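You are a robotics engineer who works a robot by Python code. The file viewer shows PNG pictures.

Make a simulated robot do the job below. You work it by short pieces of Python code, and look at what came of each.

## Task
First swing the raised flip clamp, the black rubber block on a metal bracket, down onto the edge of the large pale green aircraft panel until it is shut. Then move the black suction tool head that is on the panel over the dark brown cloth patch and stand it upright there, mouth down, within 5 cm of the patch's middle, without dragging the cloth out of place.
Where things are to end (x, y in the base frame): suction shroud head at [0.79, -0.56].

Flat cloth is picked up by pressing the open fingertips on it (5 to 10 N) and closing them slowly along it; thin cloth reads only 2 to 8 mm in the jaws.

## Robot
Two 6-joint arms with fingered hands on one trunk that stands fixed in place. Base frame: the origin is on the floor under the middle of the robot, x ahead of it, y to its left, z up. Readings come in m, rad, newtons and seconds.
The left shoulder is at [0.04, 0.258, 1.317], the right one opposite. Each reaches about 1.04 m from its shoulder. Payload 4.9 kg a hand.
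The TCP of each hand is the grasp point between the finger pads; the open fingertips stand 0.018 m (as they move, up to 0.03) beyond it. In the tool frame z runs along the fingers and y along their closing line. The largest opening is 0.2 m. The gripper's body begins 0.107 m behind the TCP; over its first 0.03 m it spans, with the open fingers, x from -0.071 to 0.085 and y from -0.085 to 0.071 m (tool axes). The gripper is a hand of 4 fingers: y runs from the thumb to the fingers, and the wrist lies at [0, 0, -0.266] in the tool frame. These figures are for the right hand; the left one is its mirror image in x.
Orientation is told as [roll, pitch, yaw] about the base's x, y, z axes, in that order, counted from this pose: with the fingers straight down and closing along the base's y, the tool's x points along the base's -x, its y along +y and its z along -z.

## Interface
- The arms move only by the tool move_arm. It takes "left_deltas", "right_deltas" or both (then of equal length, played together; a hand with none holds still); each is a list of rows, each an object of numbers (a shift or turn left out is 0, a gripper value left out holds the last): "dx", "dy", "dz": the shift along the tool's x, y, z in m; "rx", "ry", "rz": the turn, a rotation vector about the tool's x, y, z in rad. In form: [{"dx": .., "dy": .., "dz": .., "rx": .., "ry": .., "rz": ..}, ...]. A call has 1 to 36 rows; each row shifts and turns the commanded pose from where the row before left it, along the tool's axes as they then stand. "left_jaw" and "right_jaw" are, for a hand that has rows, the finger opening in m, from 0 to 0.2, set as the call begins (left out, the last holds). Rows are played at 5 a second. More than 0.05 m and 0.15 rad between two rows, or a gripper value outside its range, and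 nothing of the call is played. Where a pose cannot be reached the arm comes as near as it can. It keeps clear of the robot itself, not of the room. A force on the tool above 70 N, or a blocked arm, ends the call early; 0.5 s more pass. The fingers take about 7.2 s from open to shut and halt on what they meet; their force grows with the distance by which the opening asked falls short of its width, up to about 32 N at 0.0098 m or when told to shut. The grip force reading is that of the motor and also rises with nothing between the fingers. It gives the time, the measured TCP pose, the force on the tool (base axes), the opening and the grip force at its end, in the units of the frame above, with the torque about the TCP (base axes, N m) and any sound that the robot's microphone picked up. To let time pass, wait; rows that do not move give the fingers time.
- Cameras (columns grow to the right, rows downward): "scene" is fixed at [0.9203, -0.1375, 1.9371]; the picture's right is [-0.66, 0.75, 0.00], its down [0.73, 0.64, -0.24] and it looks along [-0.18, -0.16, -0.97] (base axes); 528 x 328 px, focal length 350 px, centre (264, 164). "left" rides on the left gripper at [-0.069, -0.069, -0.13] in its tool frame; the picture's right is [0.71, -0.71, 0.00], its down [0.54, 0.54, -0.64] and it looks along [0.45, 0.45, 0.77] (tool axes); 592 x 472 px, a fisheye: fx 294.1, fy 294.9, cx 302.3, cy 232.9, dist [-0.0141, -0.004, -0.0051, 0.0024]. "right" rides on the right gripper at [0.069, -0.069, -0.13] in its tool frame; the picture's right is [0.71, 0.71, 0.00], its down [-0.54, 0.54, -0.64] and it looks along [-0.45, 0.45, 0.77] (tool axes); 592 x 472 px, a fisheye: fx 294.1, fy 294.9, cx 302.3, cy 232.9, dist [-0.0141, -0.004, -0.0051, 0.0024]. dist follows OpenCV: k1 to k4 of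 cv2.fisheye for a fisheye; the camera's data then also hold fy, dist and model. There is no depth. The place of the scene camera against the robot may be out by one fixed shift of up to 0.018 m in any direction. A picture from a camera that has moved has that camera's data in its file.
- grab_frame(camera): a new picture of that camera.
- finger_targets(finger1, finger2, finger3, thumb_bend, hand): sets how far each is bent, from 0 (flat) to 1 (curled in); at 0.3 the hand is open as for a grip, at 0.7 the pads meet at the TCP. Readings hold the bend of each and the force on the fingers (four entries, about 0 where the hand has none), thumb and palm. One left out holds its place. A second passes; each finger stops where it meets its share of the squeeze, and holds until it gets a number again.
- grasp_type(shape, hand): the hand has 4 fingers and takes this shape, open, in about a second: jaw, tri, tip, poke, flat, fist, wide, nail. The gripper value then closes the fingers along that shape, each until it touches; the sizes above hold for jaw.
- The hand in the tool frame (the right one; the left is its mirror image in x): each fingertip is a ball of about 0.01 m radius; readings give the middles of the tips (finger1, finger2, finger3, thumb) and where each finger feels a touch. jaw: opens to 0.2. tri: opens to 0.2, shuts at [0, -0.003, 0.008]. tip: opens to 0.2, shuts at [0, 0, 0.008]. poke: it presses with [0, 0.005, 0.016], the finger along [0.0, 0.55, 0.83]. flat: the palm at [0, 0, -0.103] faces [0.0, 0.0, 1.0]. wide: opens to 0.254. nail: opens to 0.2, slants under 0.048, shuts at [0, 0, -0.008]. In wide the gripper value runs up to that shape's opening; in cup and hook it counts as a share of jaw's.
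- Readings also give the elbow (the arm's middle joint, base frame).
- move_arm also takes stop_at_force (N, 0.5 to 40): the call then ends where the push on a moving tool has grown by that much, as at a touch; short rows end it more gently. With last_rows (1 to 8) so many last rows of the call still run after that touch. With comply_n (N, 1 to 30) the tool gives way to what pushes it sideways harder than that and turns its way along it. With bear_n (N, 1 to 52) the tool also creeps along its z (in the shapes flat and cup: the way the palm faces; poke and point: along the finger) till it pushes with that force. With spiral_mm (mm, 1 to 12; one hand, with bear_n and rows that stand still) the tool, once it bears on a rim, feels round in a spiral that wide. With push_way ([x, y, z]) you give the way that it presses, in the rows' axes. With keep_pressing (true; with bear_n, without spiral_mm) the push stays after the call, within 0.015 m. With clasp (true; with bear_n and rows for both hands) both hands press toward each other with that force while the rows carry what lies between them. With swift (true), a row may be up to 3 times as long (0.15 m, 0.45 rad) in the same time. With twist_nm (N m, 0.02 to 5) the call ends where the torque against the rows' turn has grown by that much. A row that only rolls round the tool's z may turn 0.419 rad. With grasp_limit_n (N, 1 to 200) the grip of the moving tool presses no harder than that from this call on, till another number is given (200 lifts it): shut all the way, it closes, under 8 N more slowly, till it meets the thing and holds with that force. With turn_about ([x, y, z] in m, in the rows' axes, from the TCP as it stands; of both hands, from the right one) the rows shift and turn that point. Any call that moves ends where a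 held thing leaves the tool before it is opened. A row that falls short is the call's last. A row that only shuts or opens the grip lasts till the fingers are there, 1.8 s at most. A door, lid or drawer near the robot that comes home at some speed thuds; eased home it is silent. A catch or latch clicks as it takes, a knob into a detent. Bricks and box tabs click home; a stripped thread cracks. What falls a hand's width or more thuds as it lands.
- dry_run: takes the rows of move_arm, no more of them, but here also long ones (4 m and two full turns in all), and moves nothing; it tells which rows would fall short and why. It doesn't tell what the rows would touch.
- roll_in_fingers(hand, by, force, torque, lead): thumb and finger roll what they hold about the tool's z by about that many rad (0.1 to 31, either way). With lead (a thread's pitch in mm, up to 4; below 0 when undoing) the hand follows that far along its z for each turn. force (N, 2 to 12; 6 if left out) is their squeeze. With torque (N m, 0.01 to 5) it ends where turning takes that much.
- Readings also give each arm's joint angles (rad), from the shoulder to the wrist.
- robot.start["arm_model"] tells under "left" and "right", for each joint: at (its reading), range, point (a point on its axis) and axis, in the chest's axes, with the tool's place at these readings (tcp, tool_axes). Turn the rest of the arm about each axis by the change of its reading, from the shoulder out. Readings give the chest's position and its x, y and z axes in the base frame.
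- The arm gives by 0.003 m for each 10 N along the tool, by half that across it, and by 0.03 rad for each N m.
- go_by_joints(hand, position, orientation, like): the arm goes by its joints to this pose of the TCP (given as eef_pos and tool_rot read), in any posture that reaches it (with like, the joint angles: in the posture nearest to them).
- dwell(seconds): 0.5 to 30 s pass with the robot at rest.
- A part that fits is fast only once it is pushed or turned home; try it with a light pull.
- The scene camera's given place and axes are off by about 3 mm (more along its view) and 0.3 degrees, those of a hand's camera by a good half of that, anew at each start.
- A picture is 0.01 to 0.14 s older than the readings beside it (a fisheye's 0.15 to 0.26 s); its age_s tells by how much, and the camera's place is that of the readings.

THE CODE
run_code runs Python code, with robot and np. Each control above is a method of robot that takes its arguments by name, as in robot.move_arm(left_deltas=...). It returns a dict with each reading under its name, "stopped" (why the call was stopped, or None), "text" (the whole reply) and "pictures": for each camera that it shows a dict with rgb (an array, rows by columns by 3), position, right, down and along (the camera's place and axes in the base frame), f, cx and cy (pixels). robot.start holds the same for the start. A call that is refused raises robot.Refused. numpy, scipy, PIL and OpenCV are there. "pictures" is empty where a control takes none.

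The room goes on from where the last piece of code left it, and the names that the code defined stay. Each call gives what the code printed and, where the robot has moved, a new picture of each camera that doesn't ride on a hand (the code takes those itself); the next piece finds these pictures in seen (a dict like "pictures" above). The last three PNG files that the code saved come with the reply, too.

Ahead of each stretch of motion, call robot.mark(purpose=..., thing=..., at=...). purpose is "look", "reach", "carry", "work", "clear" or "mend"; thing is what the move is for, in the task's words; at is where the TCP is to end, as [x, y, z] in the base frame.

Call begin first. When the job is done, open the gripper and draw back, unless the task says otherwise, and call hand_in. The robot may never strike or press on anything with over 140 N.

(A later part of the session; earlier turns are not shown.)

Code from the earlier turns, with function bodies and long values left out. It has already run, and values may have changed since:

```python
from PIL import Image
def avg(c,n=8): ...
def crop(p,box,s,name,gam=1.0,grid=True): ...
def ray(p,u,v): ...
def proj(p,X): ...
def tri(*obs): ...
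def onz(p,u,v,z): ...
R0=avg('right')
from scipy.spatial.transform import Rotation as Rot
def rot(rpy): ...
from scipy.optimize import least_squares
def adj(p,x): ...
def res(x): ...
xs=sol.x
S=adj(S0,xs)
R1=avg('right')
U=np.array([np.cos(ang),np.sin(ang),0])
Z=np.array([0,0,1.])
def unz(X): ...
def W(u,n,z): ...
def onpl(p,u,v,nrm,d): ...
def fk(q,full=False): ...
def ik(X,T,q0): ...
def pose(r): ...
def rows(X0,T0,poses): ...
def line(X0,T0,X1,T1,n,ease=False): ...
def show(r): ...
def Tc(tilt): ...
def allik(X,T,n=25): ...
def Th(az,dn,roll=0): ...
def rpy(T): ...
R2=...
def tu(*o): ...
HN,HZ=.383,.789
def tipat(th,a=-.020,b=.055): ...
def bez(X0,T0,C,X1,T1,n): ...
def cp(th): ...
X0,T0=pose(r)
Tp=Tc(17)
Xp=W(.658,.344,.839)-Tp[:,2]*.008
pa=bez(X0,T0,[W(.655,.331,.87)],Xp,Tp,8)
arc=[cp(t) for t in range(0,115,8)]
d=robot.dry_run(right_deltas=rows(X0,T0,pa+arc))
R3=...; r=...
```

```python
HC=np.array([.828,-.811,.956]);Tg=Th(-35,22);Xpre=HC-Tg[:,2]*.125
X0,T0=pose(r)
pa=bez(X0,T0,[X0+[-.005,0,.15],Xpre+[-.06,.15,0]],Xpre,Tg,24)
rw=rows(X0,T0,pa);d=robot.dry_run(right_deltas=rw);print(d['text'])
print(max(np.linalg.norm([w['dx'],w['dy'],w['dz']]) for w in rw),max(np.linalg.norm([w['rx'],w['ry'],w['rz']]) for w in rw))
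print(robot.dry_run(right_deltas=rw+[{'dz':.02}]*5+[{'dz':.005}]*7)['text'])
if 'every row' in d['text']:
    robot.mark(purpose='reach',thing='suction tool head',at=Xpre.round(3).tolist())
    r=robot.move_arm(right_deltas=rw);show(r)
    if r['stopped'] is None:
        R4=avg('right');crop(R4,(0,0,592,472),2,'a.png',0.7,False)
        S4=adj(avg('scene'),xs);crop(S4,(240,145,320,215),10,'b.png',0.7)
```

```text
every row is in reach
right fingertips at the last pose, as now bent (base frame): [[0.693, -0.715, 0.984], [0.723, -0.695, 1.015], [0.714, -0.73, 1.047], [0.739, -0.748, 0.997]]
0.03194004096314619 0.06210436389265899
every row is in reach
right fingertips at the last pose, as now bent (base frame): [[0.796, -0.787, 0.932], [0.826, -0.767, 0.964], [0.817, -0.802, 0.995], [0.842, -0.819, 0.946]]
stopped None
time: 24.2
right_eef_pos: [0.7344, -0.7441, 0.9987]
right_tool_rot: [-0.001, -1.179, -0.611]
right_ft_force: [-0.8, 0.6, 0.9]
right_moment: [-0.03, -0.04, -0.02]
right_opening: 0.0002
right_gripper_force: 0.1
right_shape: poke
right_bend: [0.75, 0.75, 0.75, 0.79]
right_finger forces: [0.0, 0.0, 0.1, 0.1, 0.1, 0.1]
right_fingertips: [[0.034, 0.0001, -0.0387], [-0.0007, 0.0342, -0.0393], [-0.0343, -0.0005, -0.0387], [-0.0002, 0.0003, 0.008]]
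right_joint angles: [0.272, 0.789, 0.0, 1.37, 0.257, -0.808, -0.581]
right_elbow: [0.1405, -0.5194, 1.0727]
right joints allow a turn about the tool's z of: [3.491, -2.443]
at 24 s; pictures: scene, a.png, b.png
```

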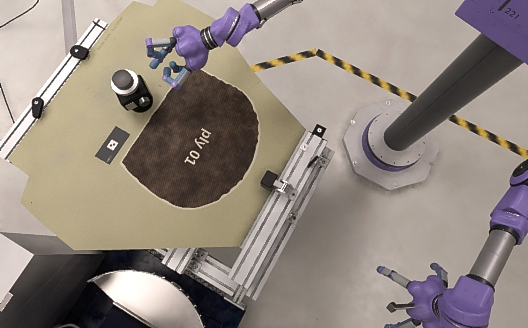

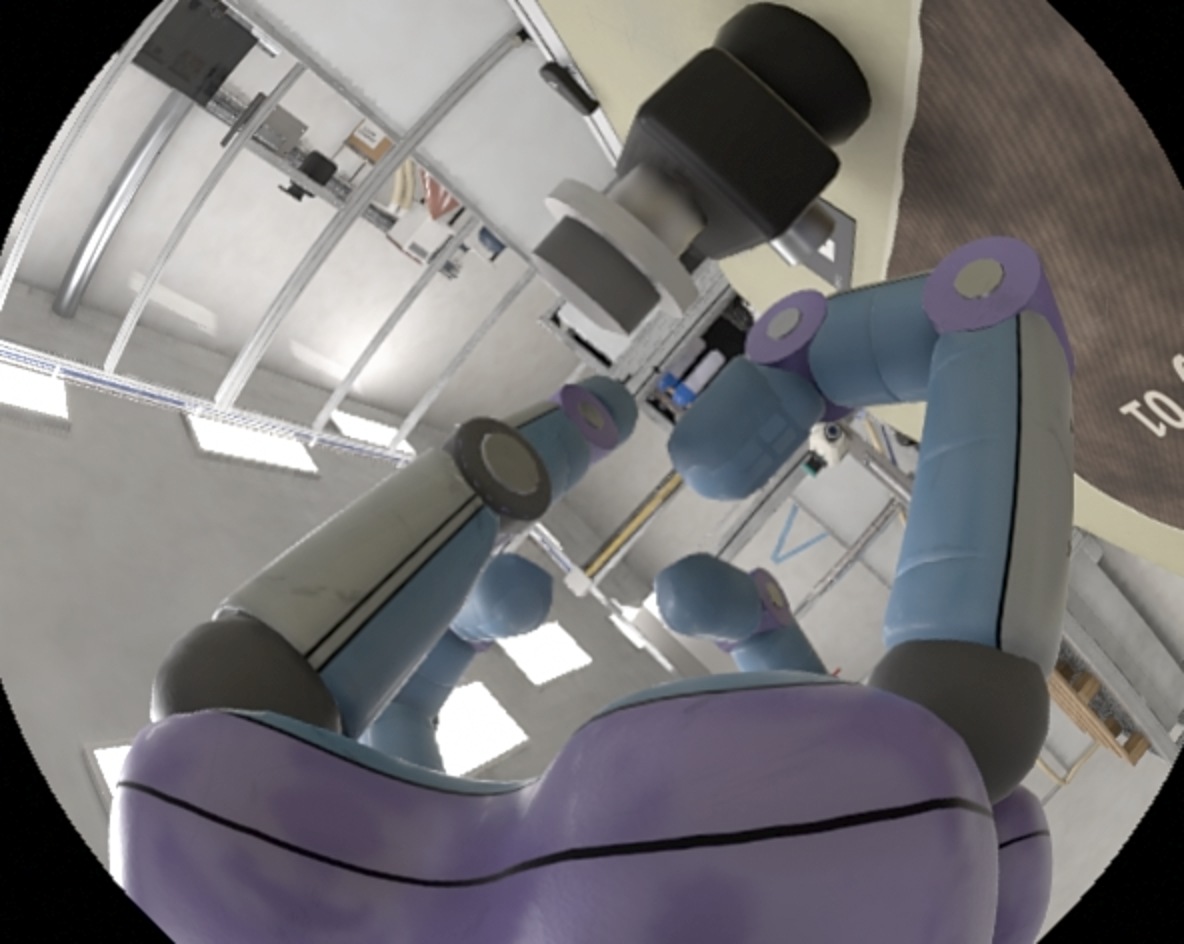

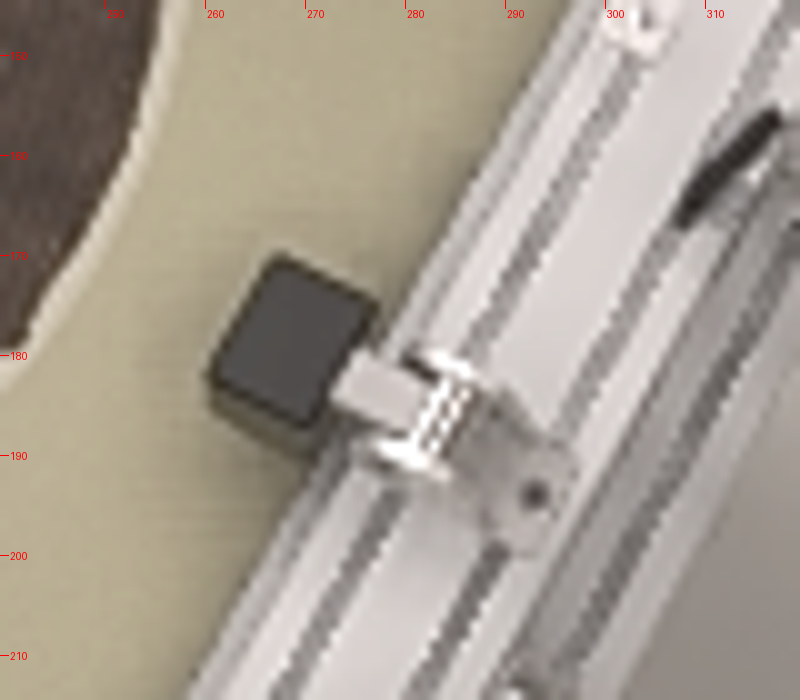

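```python
print('clamp',tu((S4,267.3,169.7),(R3,259,176)),tu((S4,277.5,174.7),(R3,299.5,148)))
print('cap top',tri((S,121.3,78),(R1,73,300.5),(R4,290,147)),tri((R1,73,300.5),(R4,290,147)))
ax=np.array([.828,-.811,0]);dv=ax-R4['position'];dv[2]=0;dv/=np.linalg.norm(dv);lv=np.cross(Z,dv);print(R4['position'],dv)
def sil(u,v):
    X=onpl(R4,u,v,dv,ax@dv);return round((X-ax)@lv,4),round(X[2],4)
for nm,a,b in [('cap top',(265,126.5),(314,167)),('cap bot',(281,109),(330,148)),('fl top',(272,101),(341,158)),('fl bot',(282,89),(348,146)),('neck bot',(319,82),(352,112)),('shroud bot',(374,4),(434,55))]: print(nm,sil(*a),sil(*b))
def overlay(p,box,s,name,c,parts,Rm=np.eye(3),gam=.6):
    from PIL import ImageDraw
    im=crop(p,box,s,name,gam);d=ImageDraw.Draw(im)
    for rad,z in parts:
        pts=[tuple((proj(p,np.array(c)+Rm@np.array([rad*np.cos(t),rad*np.sin(t),z]))-box[:2]+.5)*s) for t in np.linspace(0,2*np.pi,50)]
        d.line(pts,fill='lime')
    im.save(name)
parts=[(.03,.166),(.03,.143),(.0425,.143),(.0425,.131),(.021,.1),(.045,0)]
overlay(R4,(250,0,450,180),6,'a.png',[.828,-.811,.8],parts)
overlay(R1,(45,210,140,320),8,'b.png',[.828,-.811,.8],parts)
overlay(S4,(100,60,165,120),12,'c.png',[.828,-.811,.8],parts)
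```

```text
clamp (array([0.6305, 0.4563, 0.7923]), [0.0005, 0.0005]) (array([0.6304, 0.4172, 0.8003]), [0.0003, 0.0003])
cap top (array([ 0.8276, -0.8106,  0.9663]), [0.0012, 0.0003, 0.0014]) (array([ 0.8256, -0.8102,  0.9671]), [0.0007, 0.0007])
[ 0.5739 -0.7158  0.9845] [ 0.93643515 -0.35084072  0.        ]
cap top (np.float64(-0.0307), np.float64(0.9676)) (np.float64(0.028), np.float64(0.9666))
cap bot (np.float64(-0.0305), np.float64(0.9457)) (np.float64(0.0274), np.float64(0.9433))
fl top (np.float64(-0.0419), np.float64(0.9453)) (np.float64(0.0413), np.float64(0.9433))
fl bot (np.float64(-0.0427), np.float64(0.9306)) (np.float64(0.0387), np.float64(0.9303))
neck bot (np.float64(-0.022), np.float64(0.9023)) (np.float64(0.02), np.float64(0.9029))
shroud bot (np.float64(-0.042), np.float64(0.7903)) (np.float64(0.0407), np.float64(0.7857))
at 24 s; pictures: a.png, b.png, c.png
```

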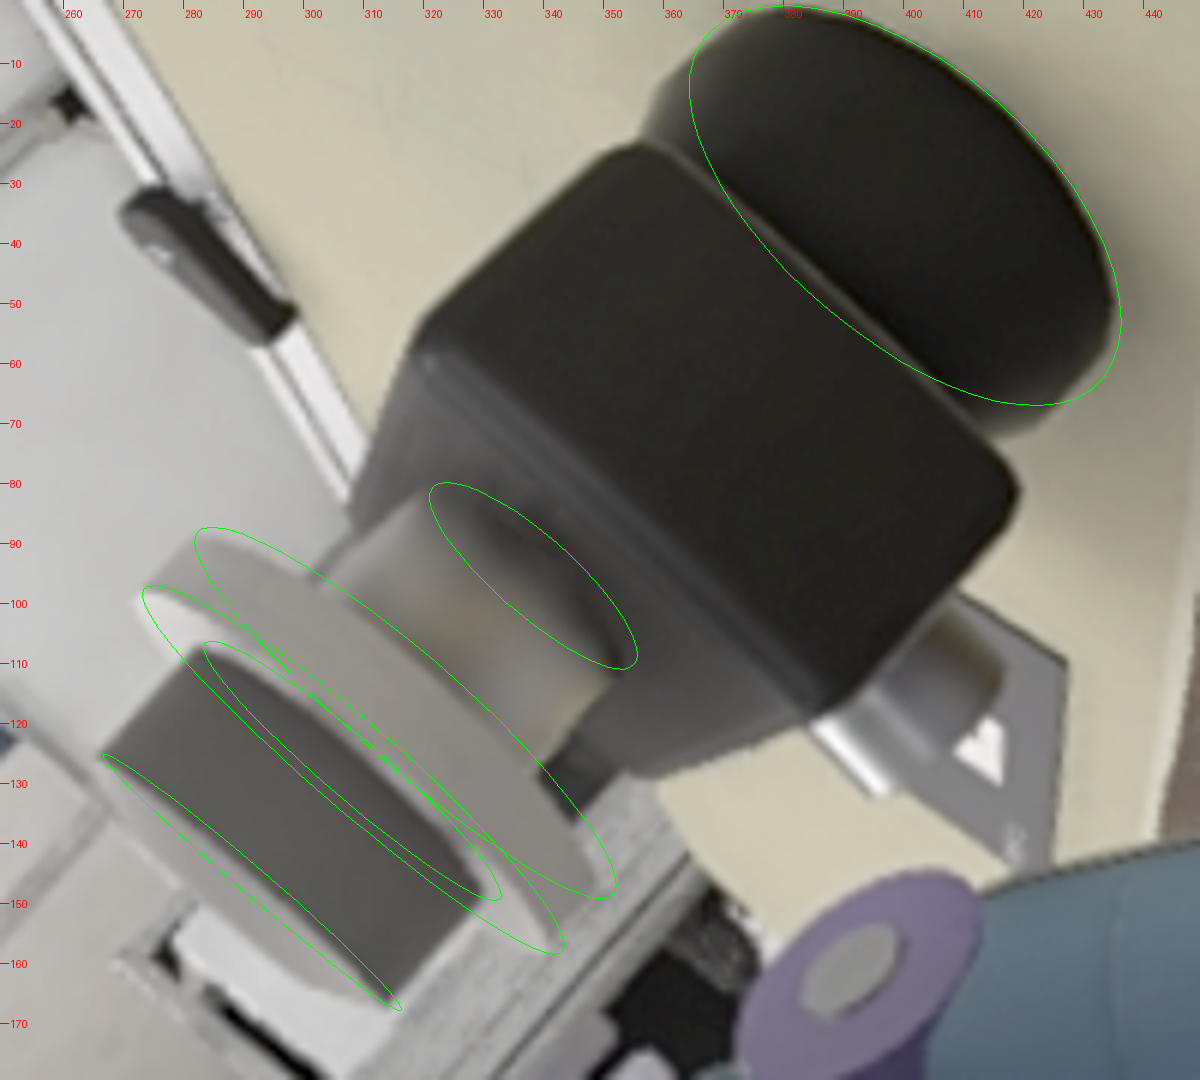

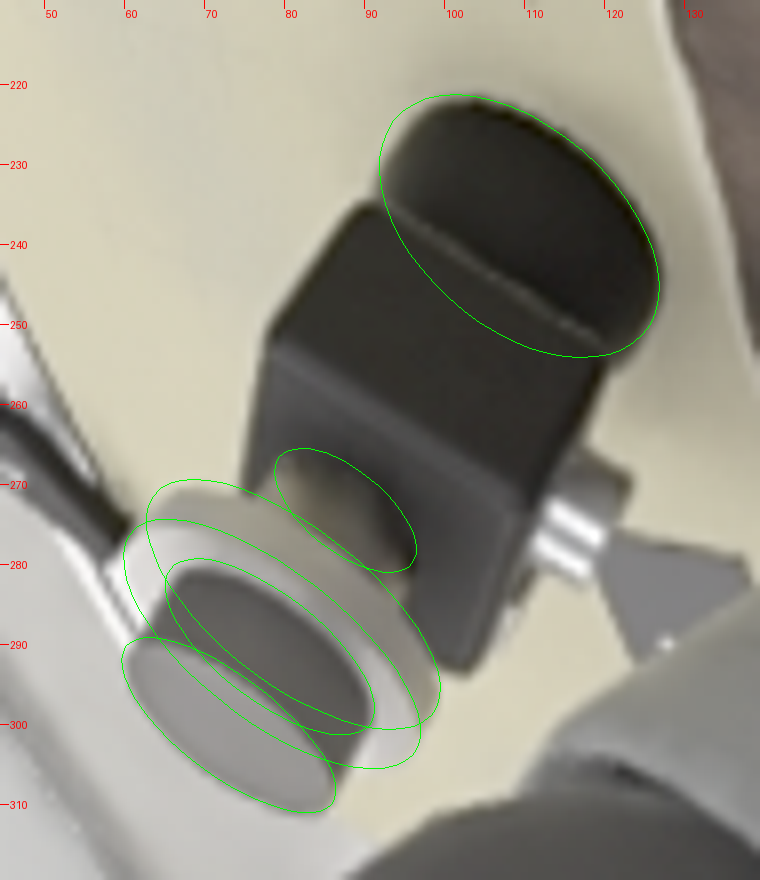

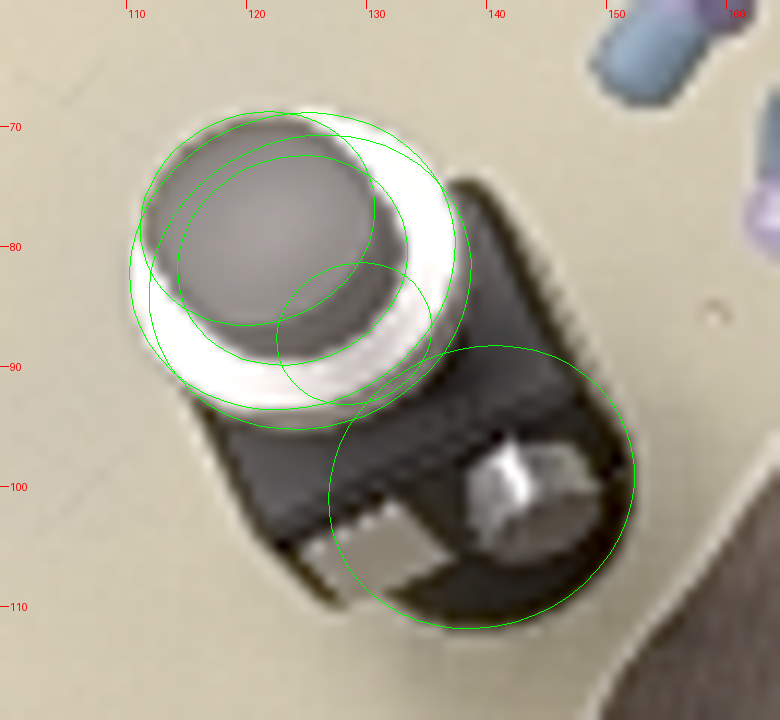

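```python
robot.mark(purpose='reach',thing='suction tool head',at=[.818,-.805,.95])
r=robot.grasp_type(shape='tip',hand='right');show(r)
R5=avg('right');crop(R5,(0,0,592,472),2,'a.png',0.7,False)
```

```text
stopped None
time: 25.1
right_eef_pos: [0.7344, -0.7439, 0.9986]
right_tool_rot: [-0.001, -1.181, -0.613]
right_ft_force: [0.0, 0.0, -0.5]
right_moment: [0.0, 0.01, 0.01]
right_opening: 0.1961
right_gripper_force: 0.2
right_shape: tip
right_bend: [0.01, 0.31, 0.0, 0.31]
right_finger forces: [0.0, 0.0, 0.0, 0.0, 0.0, 0.1]
right_fingertips: [[0.1395, 0.0003, -0.0082], [0.0003, 0.1076, 0.0089], [-0.1437, 0.0002, -0.0108], [0.0007, -0.1076, 0.0104]]
right_joint angles: [0.272, 0.789, 0.0, 1.372, 0.255, -0.81, -0.578]
right_elbow: [0.1412, -0.5209, 1.0705]
at 25 s; pictures: scene, a.png
```

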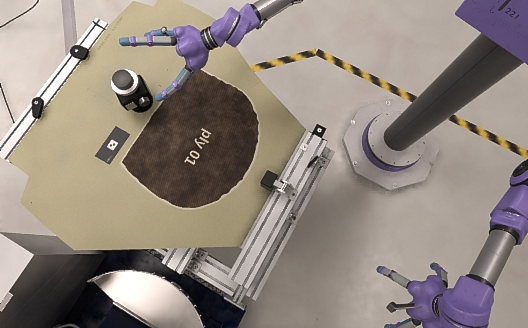

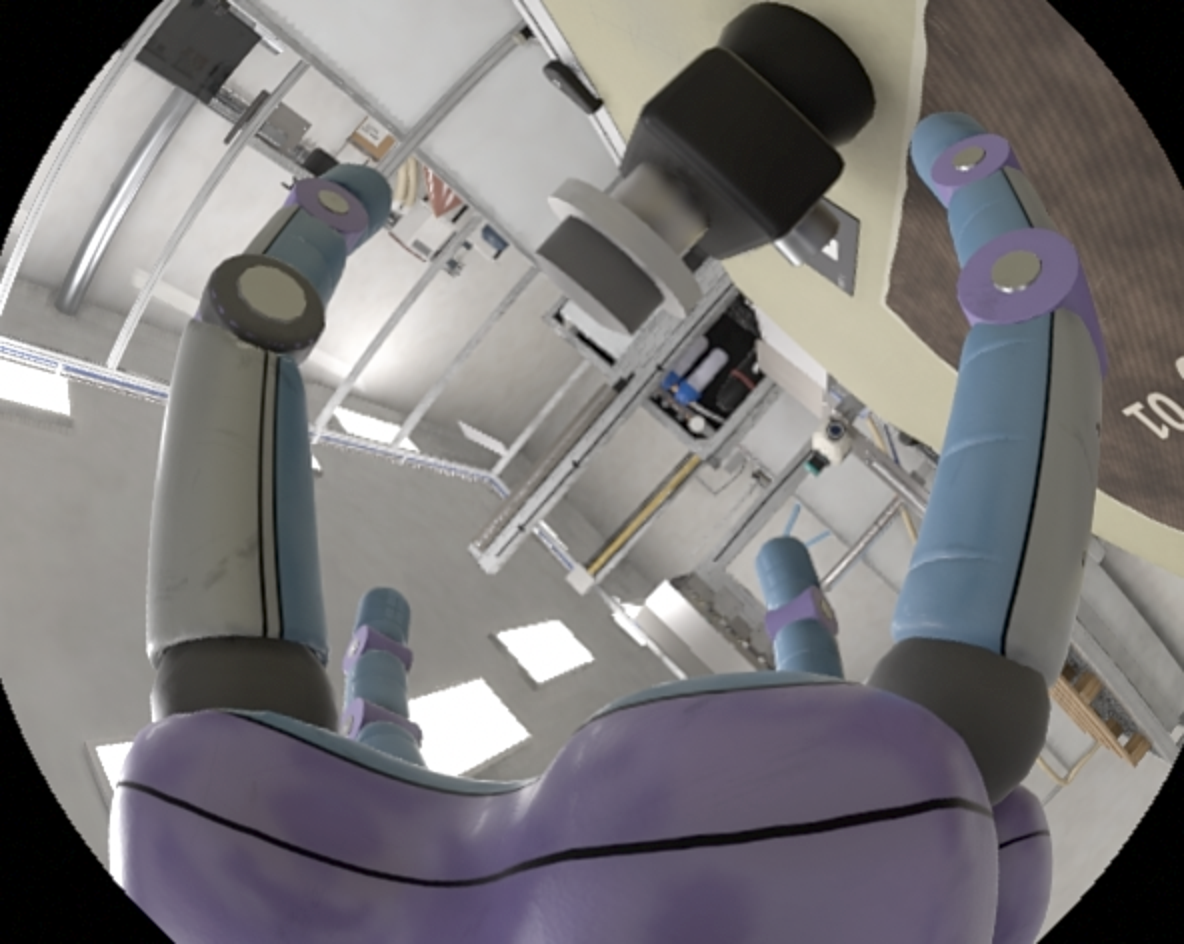

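```python
HC=np.array([.8272,-.8115,.9570]);Tg=Th(-35,22.5);Xg=HC-Tg[:,2]*.019
X0,T0=pose(r);rw=rows(X0,T0,line(X0,T0,Xg,Tg,16,True))
d=robot.dry_run(right_deltas=rw);print(d['text'])
if 'every row' in d['text']:
    robot.mark(purpose='reach',thing='suction tool head',at=Xg.round(3).tolist())
    r=robot.move_arm(right_deltas=rw,right_jaw=.085);show(r)
    def tipsw(r):
        X,T=pose(r);return np.array([X+T@np.array(t) for t in r['right_fingertips']])
    tw=tipsw(r);print(tw.round(4),(tw[1]+tw[3])/2)
    R6=avg('right');crop(R6,(0,0,592,472),2,'a.png',0.7,False)
    parts=[(.029,.167),(.029,.145),(.041,.145),(.041,.131),(.02,.102),(.044,0)]
    overlay(R6,(200,80,440,300),5,'b.png',[.8272,-.8115,.8],parts)
    S6=adj(avg('scene'),xs);crop(S6,(90,40,180,120),10,'c.png',0.7)
```

```text
every row is in reach
right fingertips at the last pose, as now bent (base frame): [[0.762, -0.766, 0.84], [0.881, -0.717, 0.963], [0.849, -0.827, 1.103], [0.759, -0.894, 0.962]]
stopped None
time: 28.7
right_eef_pos: [0.8133, -0.8009, 0.965]
right_tool_rot: [0.005, -1.182, -0.615]
right_ft_force: [0.6, 0.4, 0.4]
right_moment: [0.03, 0.03, -0.04]
right_opening: 0.0853
right_gripper_force: 0.1
right_shape: tip
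right_bend: [0.0, 0.53, 0.0, 0.53]
right_finger forces: [0.0, 0.0, 0.0, 0.0, 0.1, 0.0]
right_fingertips: [[0.1456, 0.0002, -0.0124], [-0.0002, 0.0521, 0.0076], [-0.1456, 0.0006, -0.0136], [0.0005, -0.0516, 0.0072]]
right_joint angles: [0.695, 0.623, 0.0, 0.745, 0.176, -0.463, -1.009]
right_elbow: [0.2568, -0.4759, 1.1031]
right joints allow a turn about the tool's z of: [4.014, -1.92]
[[ 0.7589 -0.7623  0.835 ]
 [ 0.849  -0.7623  0.9624]
 [ 0.8484 -0.825   1.1049]
 [ 0.789  -0.8469  0.9617]] [ 0.81901115 -0.80458291  0.96205655]
at 29 s; pictures: scene, a.png, b.png, c.png
```

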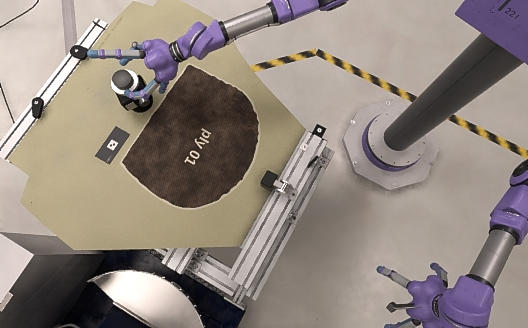

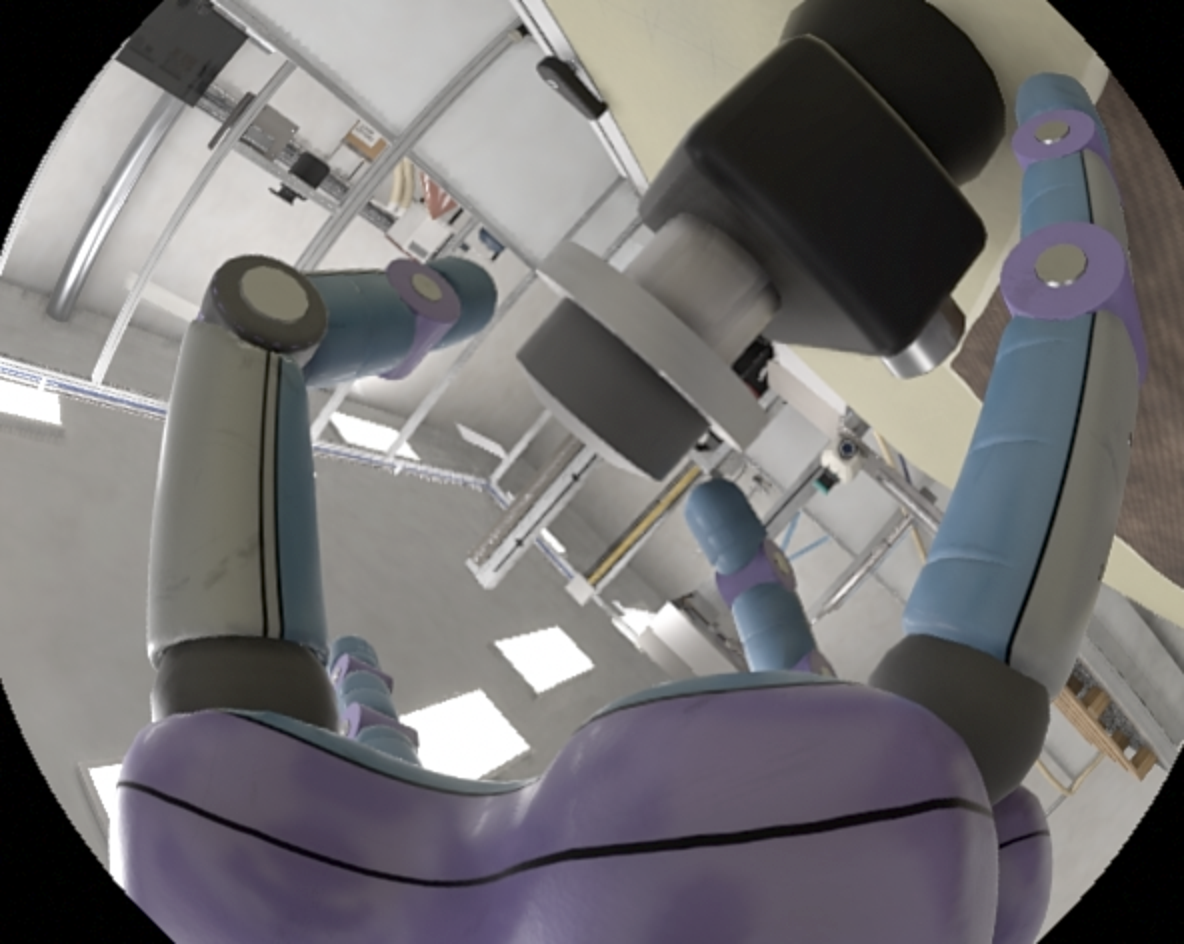

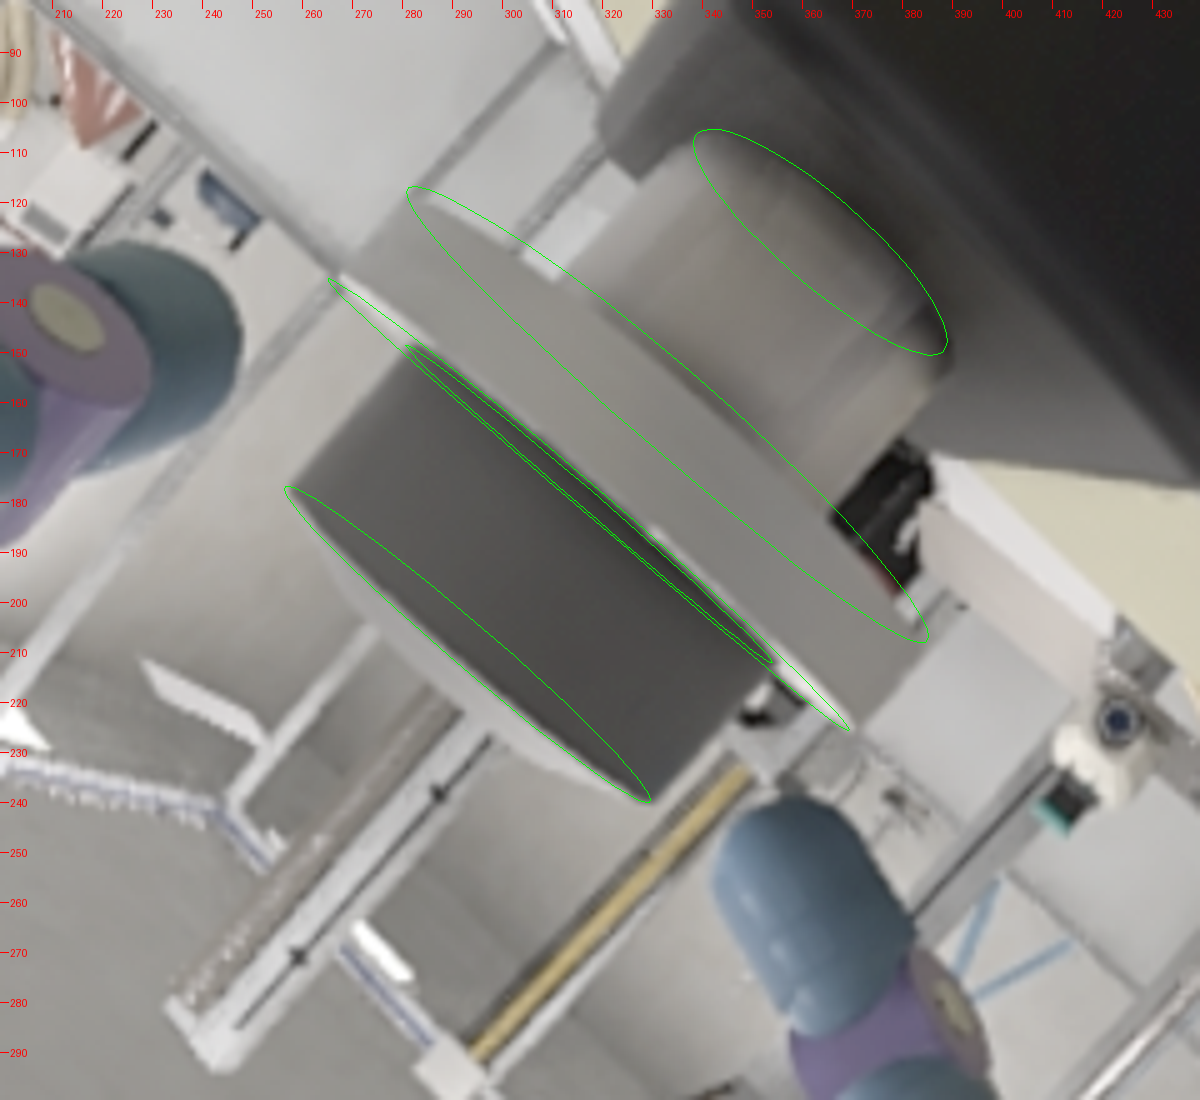

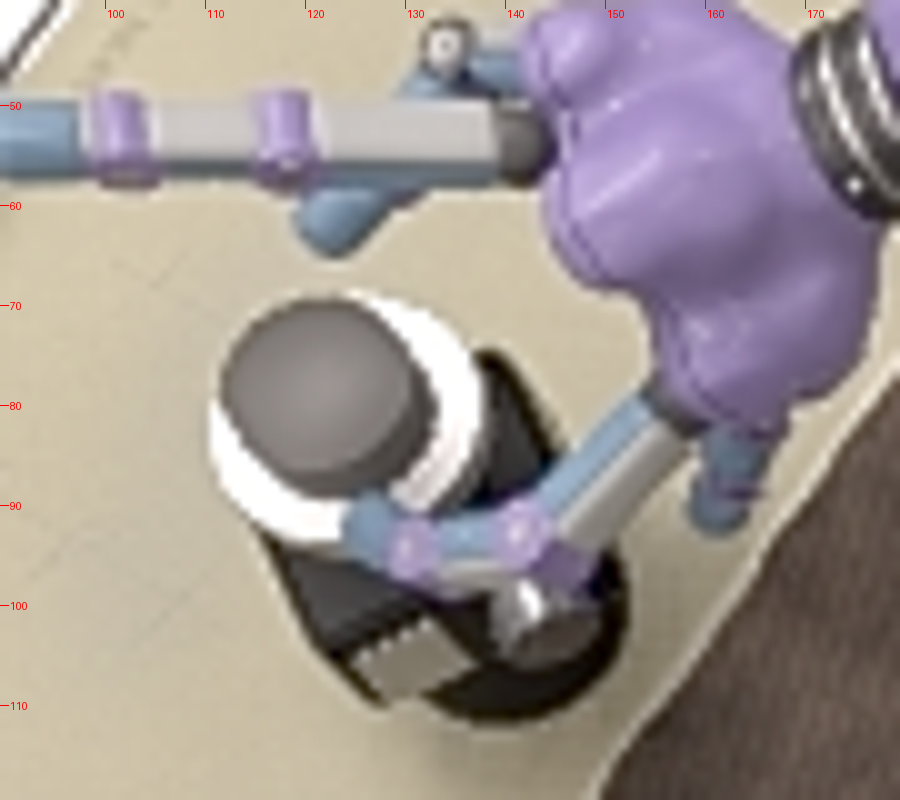

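```python
HC=np.array([.8275,-.8115,.9568]);Xg2=HC-Tg[:,2]*.0075
robot.mark(purpose='reach',thing='suction tool head',at=Xg2.round(3).tolist())
X0,T0=pose(r)
r=robot.move_arm(right_deltas=rows(X0,Tg,line(X0,Tg,Xg2,Tg,3)),right_jaw=.07)
tw=tipsw(r);mid=(tw[1]+tw[3])/2;print(tw.round(4),mid,r['right_ft_force'],r['right_finger forces'])
if r['stopped'] is None and np.linalg.norm(mid-HC)<.003:
    r=robot.move_arm(right_deltas=[{'dz':0}],right_jaw=0.0)
show(r);tw=tipsw(r);print(tw.round(4),(tw[1]+tw[3])/2)
R7=avg('right');crop(R7,(0,0,592,472),2,'a.png',0.7,False)
S7=adj(avg('scene'),xs);crop(S7,(90,40,180,120),10,'c.png',0.7)
```

```text
[[ 0.7689 -0.7711  0.8324]
 [ 0.8475 -0.7782  0.9572]
 [ 0.8563 -0.8329  1.0968]
 [ 0.8028 -0.8413  0.9573]] [ 0.82514425 -0.80975678  0.95726272] [0.6, -0.6, -0.1] [0.0, 0.7, 0.0, 0.1, 0.7, 0.0]
stopped None
time: 31.2
right_eef_pos: [0.8207, -0.8072, 0.9598]
right_tool_rot: [0.005, -1.182, -0.618]
right_ft_force: [1.2, 0.9, 0.2]
right_mean force: [0.2, 0.23, 0.07]
right_moment: [0.02, 0.01, 0.03]
right_opening: 0.0559
right_gripper_force: 31.7
right_shape: tip
right_bend: [0.13, 0.6, 0.13, 0.59]
right_finger forces: [0.0, 28.5, 0.1, 0.0, 27.5, 0.1]
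right_fingertips: [[0.1333, -0.0004, -0.0019], [-0.0001, 0.0361, 0.0075], [-0.134, -0.0005, -0.0049], [0.0008, -0.036, 0.0069]]
right_touch: [-, [0.0008, 0.03, 0.0074], -, [-0.0003, -0.0302, 0.0076]]
right_joint angles: [0.766, 0.607, 0.0, 0.628, 0.159, -0.398, -1.072]
right_elbow: [0.2775, -0.4708, 1.1194]
right joints allow a turn about the tool's z of: [4.014, -1.92]
[[ 0.7778 -0.7772  0.8372]
 [ 0.8472 -0.7817  0.9571]
 [ 0.8581 -0.8344  1.0857]
 [ 0.805  -0.8401  0.9564]] [ 0.82607174 -0.81091322  0.95674691]
at 31 s; pictures: scene, a.png, c.png
```

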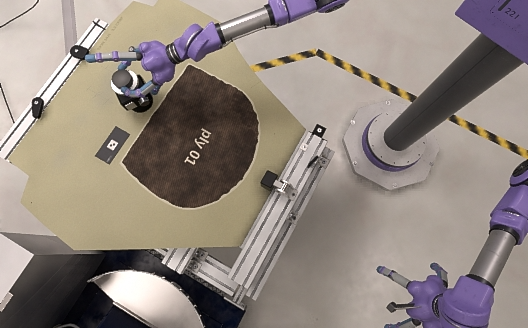

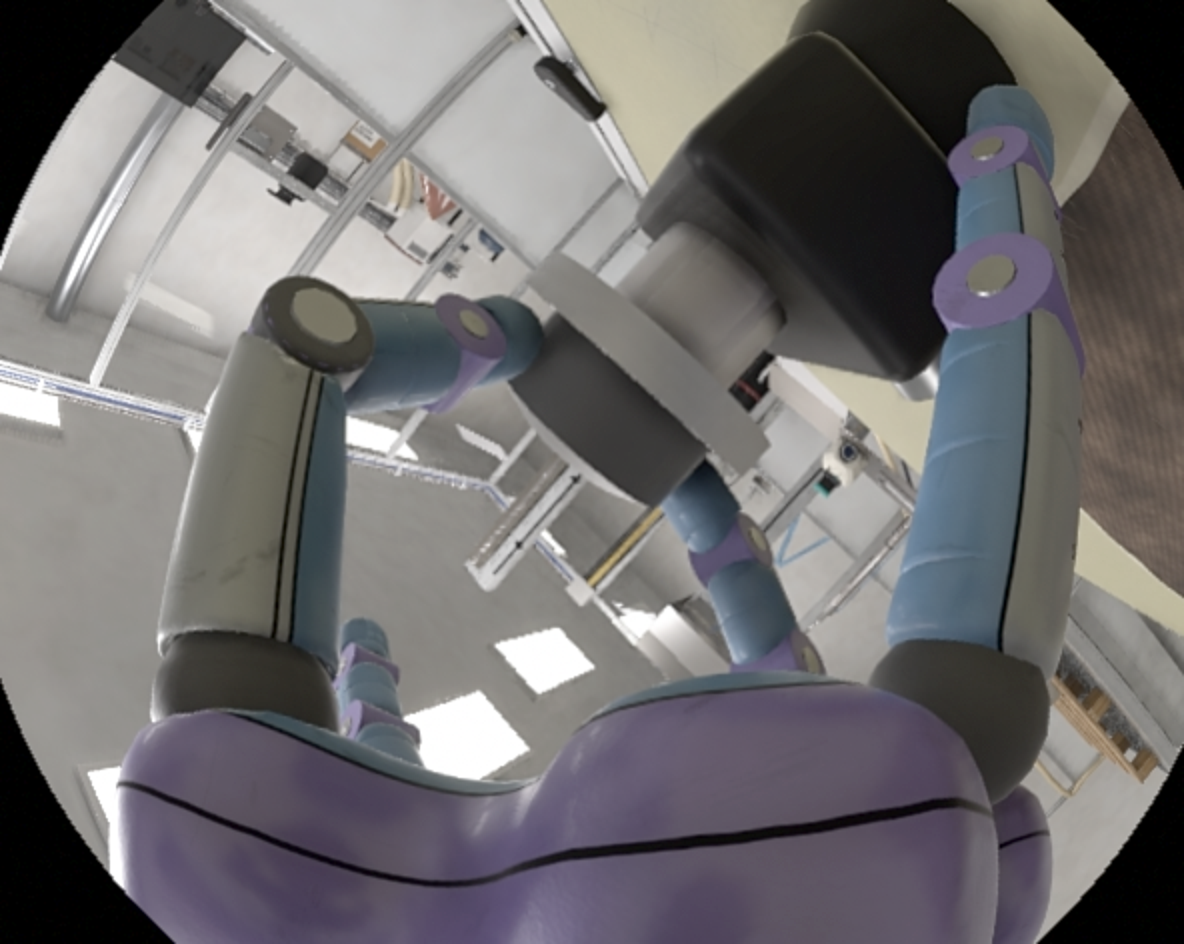

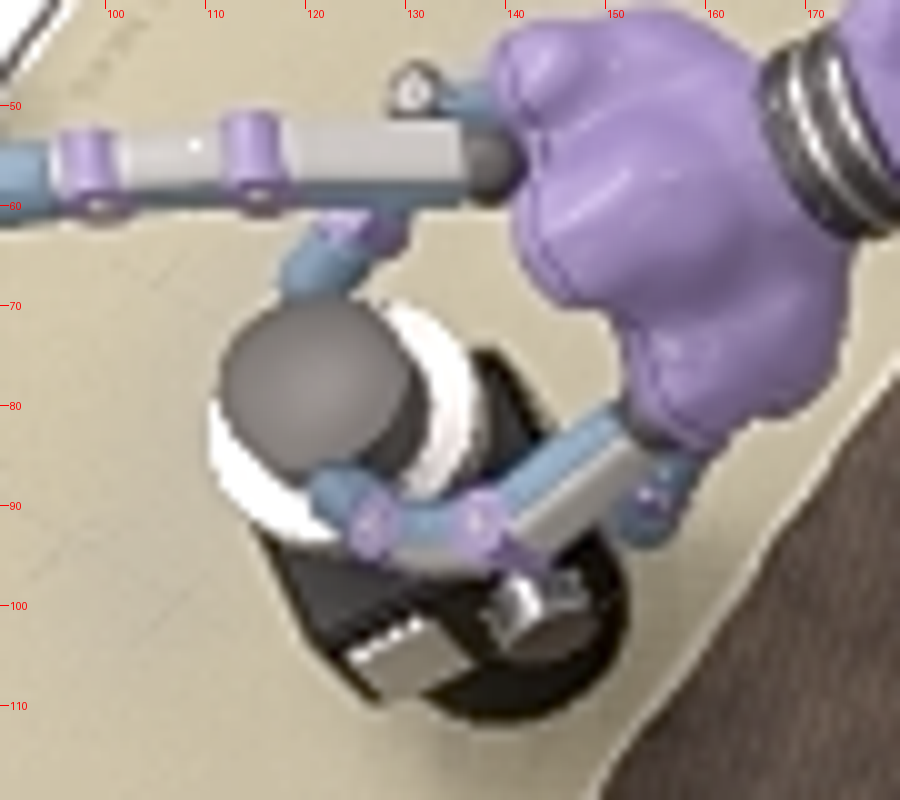

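```python
nz=np.array([(0.417,0.718),(0.505,0.743),(0.71,0.7835),(0.705,.783),(.861,.798),(0.943,0.800),(0.974,0.80),(0.993,0.7985)])
pf=np.polyfit(nz[:,0],nz[:,1],2);print([(n,np.polyval(pf,n),np.degrees(np.arctan(np.polyval(np.polyder(pf),n)))) for n in (.722,.974)])
Xgr,Tgr=pose(r)
robot.mark(purpose='carry',thing='suction tool head',at=[.782,-.54,.945])
Xl=Xg2+[-.001,.001,.03]
r=robot.move_arm(right_deltas=rows(Xg2,Tg,line(Xg2,Tg,Xl,Tg,5,True)));show(r)
R8=avg('right',1);crop(R8,(0,0,592,472),2,'a.png',0.7,False)
```

```text
[(0.722, np.float64(0.78532728266259), np.float64(7.456343417411694)), (0.974, np.float64(0.7995560395887027), np.float64(-1.0283932181799782))]
stopped None
time: 32.7
right_eef_pos: [0.819, -0.806, 0.9891]
right_tool_rot: [-0.002, -1.175, -0.613]
right_ft_force: [-0.5, -0.3, -7.6]
right_moment: [0.02, 0.06, -0.01]
right_opening: 0.0556
right_gripper_force: 32.1
right_shape: tip
right_bend: [0.15, 0.6, 0.25, 0.59]
right_finger forces: [0.6, 28.4, 0.0, 0.0, 27.8, 0.1]
right_fingertips: [[0.131, 0.0003, -0.0013], [0.0023, 0.0365, 0.008], [-0.1158, 0.0, 0.0075], [0.0008, -0.036, 0.0069]]
right_touch: [[0.1246, 0.0029, 0.0033], [0.0024, 0.0304, 0.0081], -, [0.0001, -0.0298, 0.0085]]
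right_joint angles: [0.735, 0.634, 0.0, 0.744, 0.222, -0.506, -1.049]
right_elbow: [0.2671, -0.4797, 1.1143]
right joints allow a turn about the tool's z of: [4.014, -1.92]
at 33 s; pictures: scene, a.png
```

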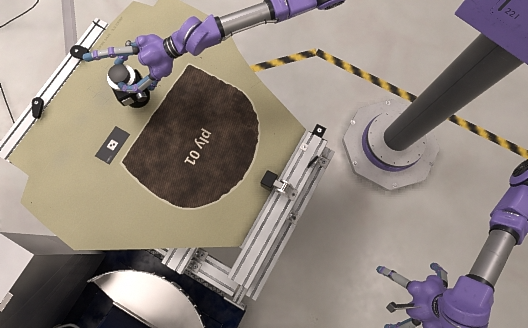

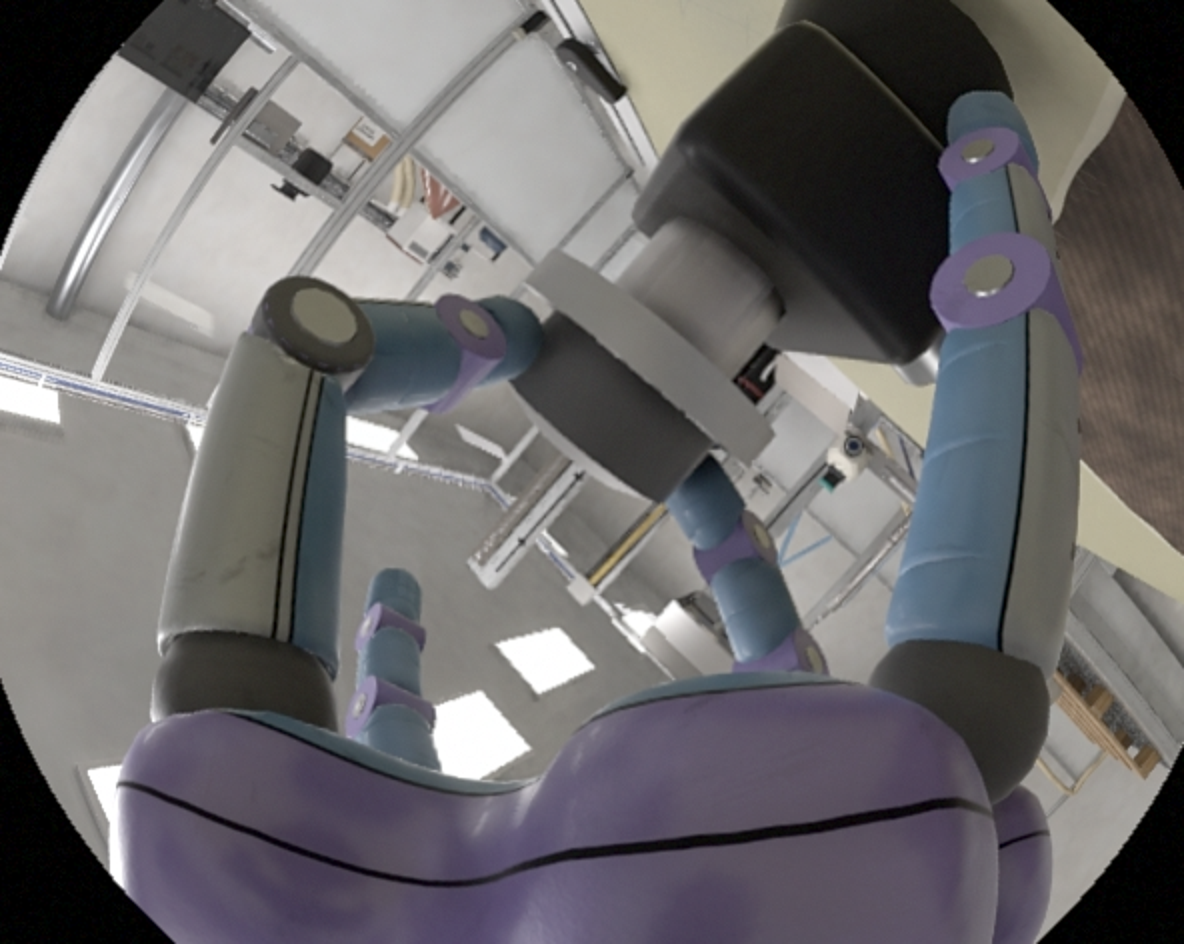

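```python
g=robot.grab_frame(camera='right');print(g['text']);R9=g['pictures']['right'];crop(R9,(0,0,592,472),2,'a.png',0.7,False)
```

```text
taken
at 33 s; pictures: a.png
```

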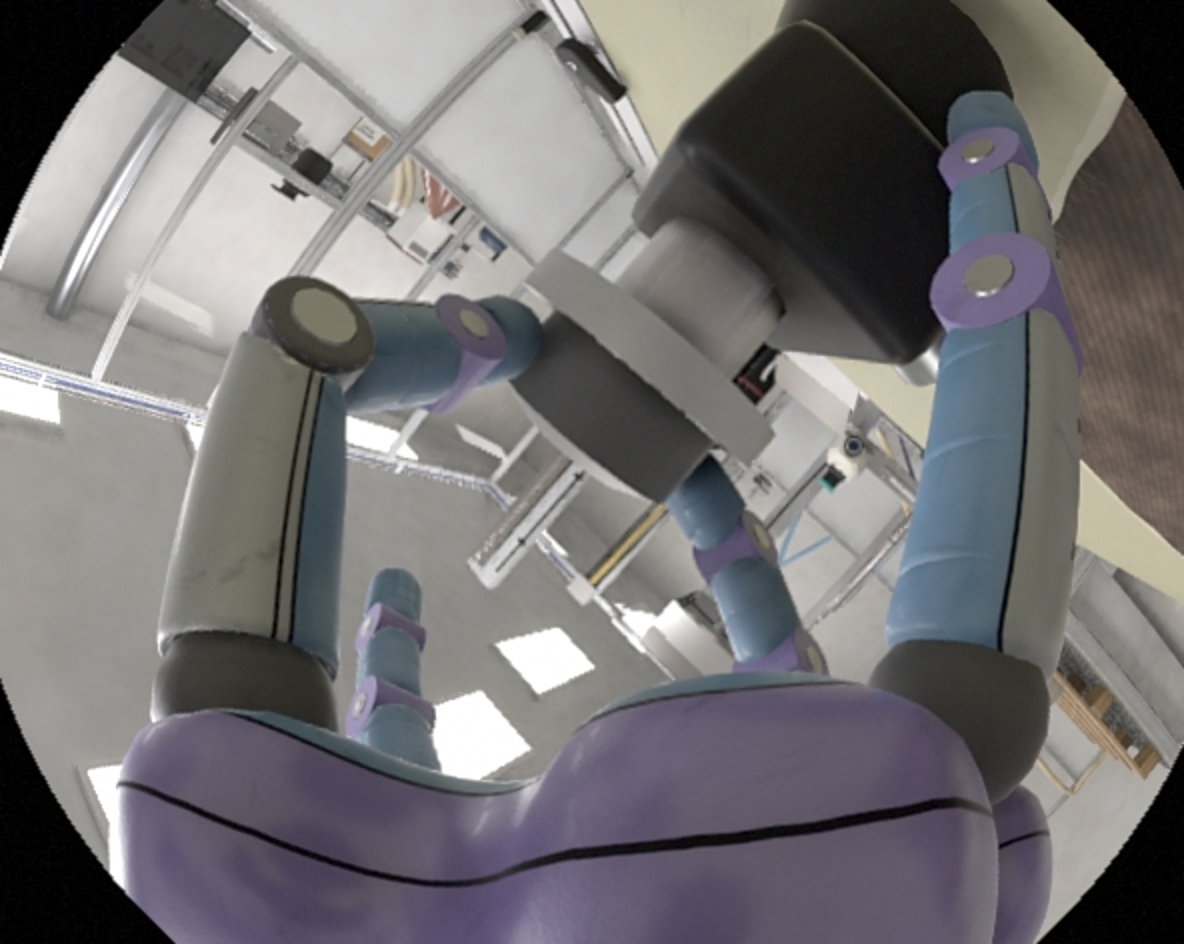

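```python
tw=tipsw(r);mid=(tw[1]+tw[3])/2;print(mid)
fdir=np.array([np.cos(np.radians(-35)),np.sin(np.radians(-35)),0]);ldir=np.cross(Z,fdir)
def boxov(p,c,Rm,name):
    from PIL import ImageDraw
    box=(230,0,530,270);s=4
    parts=[(.029,.0103),(.029,-.0117),(.041,-.0117),(.041,-.0245),(.02,-.055),(.044,-.157)]
    overlay(p,box,s,name,c,parts,Rm);im=Image.open(name);d=ImageDraw.Draw(im)
    for X in BX:
        u,v=(proj(p,c+Rm@X)-box[:2]+.5)*s;d.ellipse([u-4,v-4,u+4,v+4],outline='red')
    im.save(name)
c7=np.array([.8272,-.8115,.9567])
BX=[tri((R4,355,23),(R7,409,15.5))[0]-c7,tri((R4,320,59),(R7,347,77))[0]-c7,tri((R4,386,118),(R7,451,189))[0]-c7];print(BX)
obs7=[(409,15.5),(347,77),(451,189)];obs8=[(401,10.5),(343,75),(452,181.5)]
def f(x):
    Rm=Rot.from_rotvec(x[3:]).as_matrix();c=mid+[.0011,-.0006,0]+x[:3]
    return np.concatenate([proj(R8,c+Rm@X)-o8-(proj(R7,c7+X)-o7) for X,o7,o8 in zip(BX,obs7,obs8)]+[x[:3]/.001])
x=least_squares(f,np.zeros(6)).x;print(x[:3],np.degrees([x[3:]@fdir,x[3:]@ldir,x[5]]),f(x).round(1))
c8=mid+[.0011,-.0006,0]+x[:3];Rh=Rot.from_rotvec(x[3:]).as_matrix()
boxov(R7,c7,np.eye(3),'a.png');boxov(R8,c8,Rh,'b.png')
```

```text
[ 0.82426929 -0.80941895  0.98479735]
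[array([-0.0679, -0.0068, -0.0947]), array([-0.0524, -0.0126, -0.0576]), array([-0.0267,  0.0536, -0.0574])]
[ 0.0008456  -0.00034181  0.00135439] [-2.84493156 -1.24083417  0.15661327] [ 0.2 -0.2 -0.  -0.2  0.4 -0.1  0.8 -0.3  1.4]
at 33 s; pictures: a.png, b.png
```

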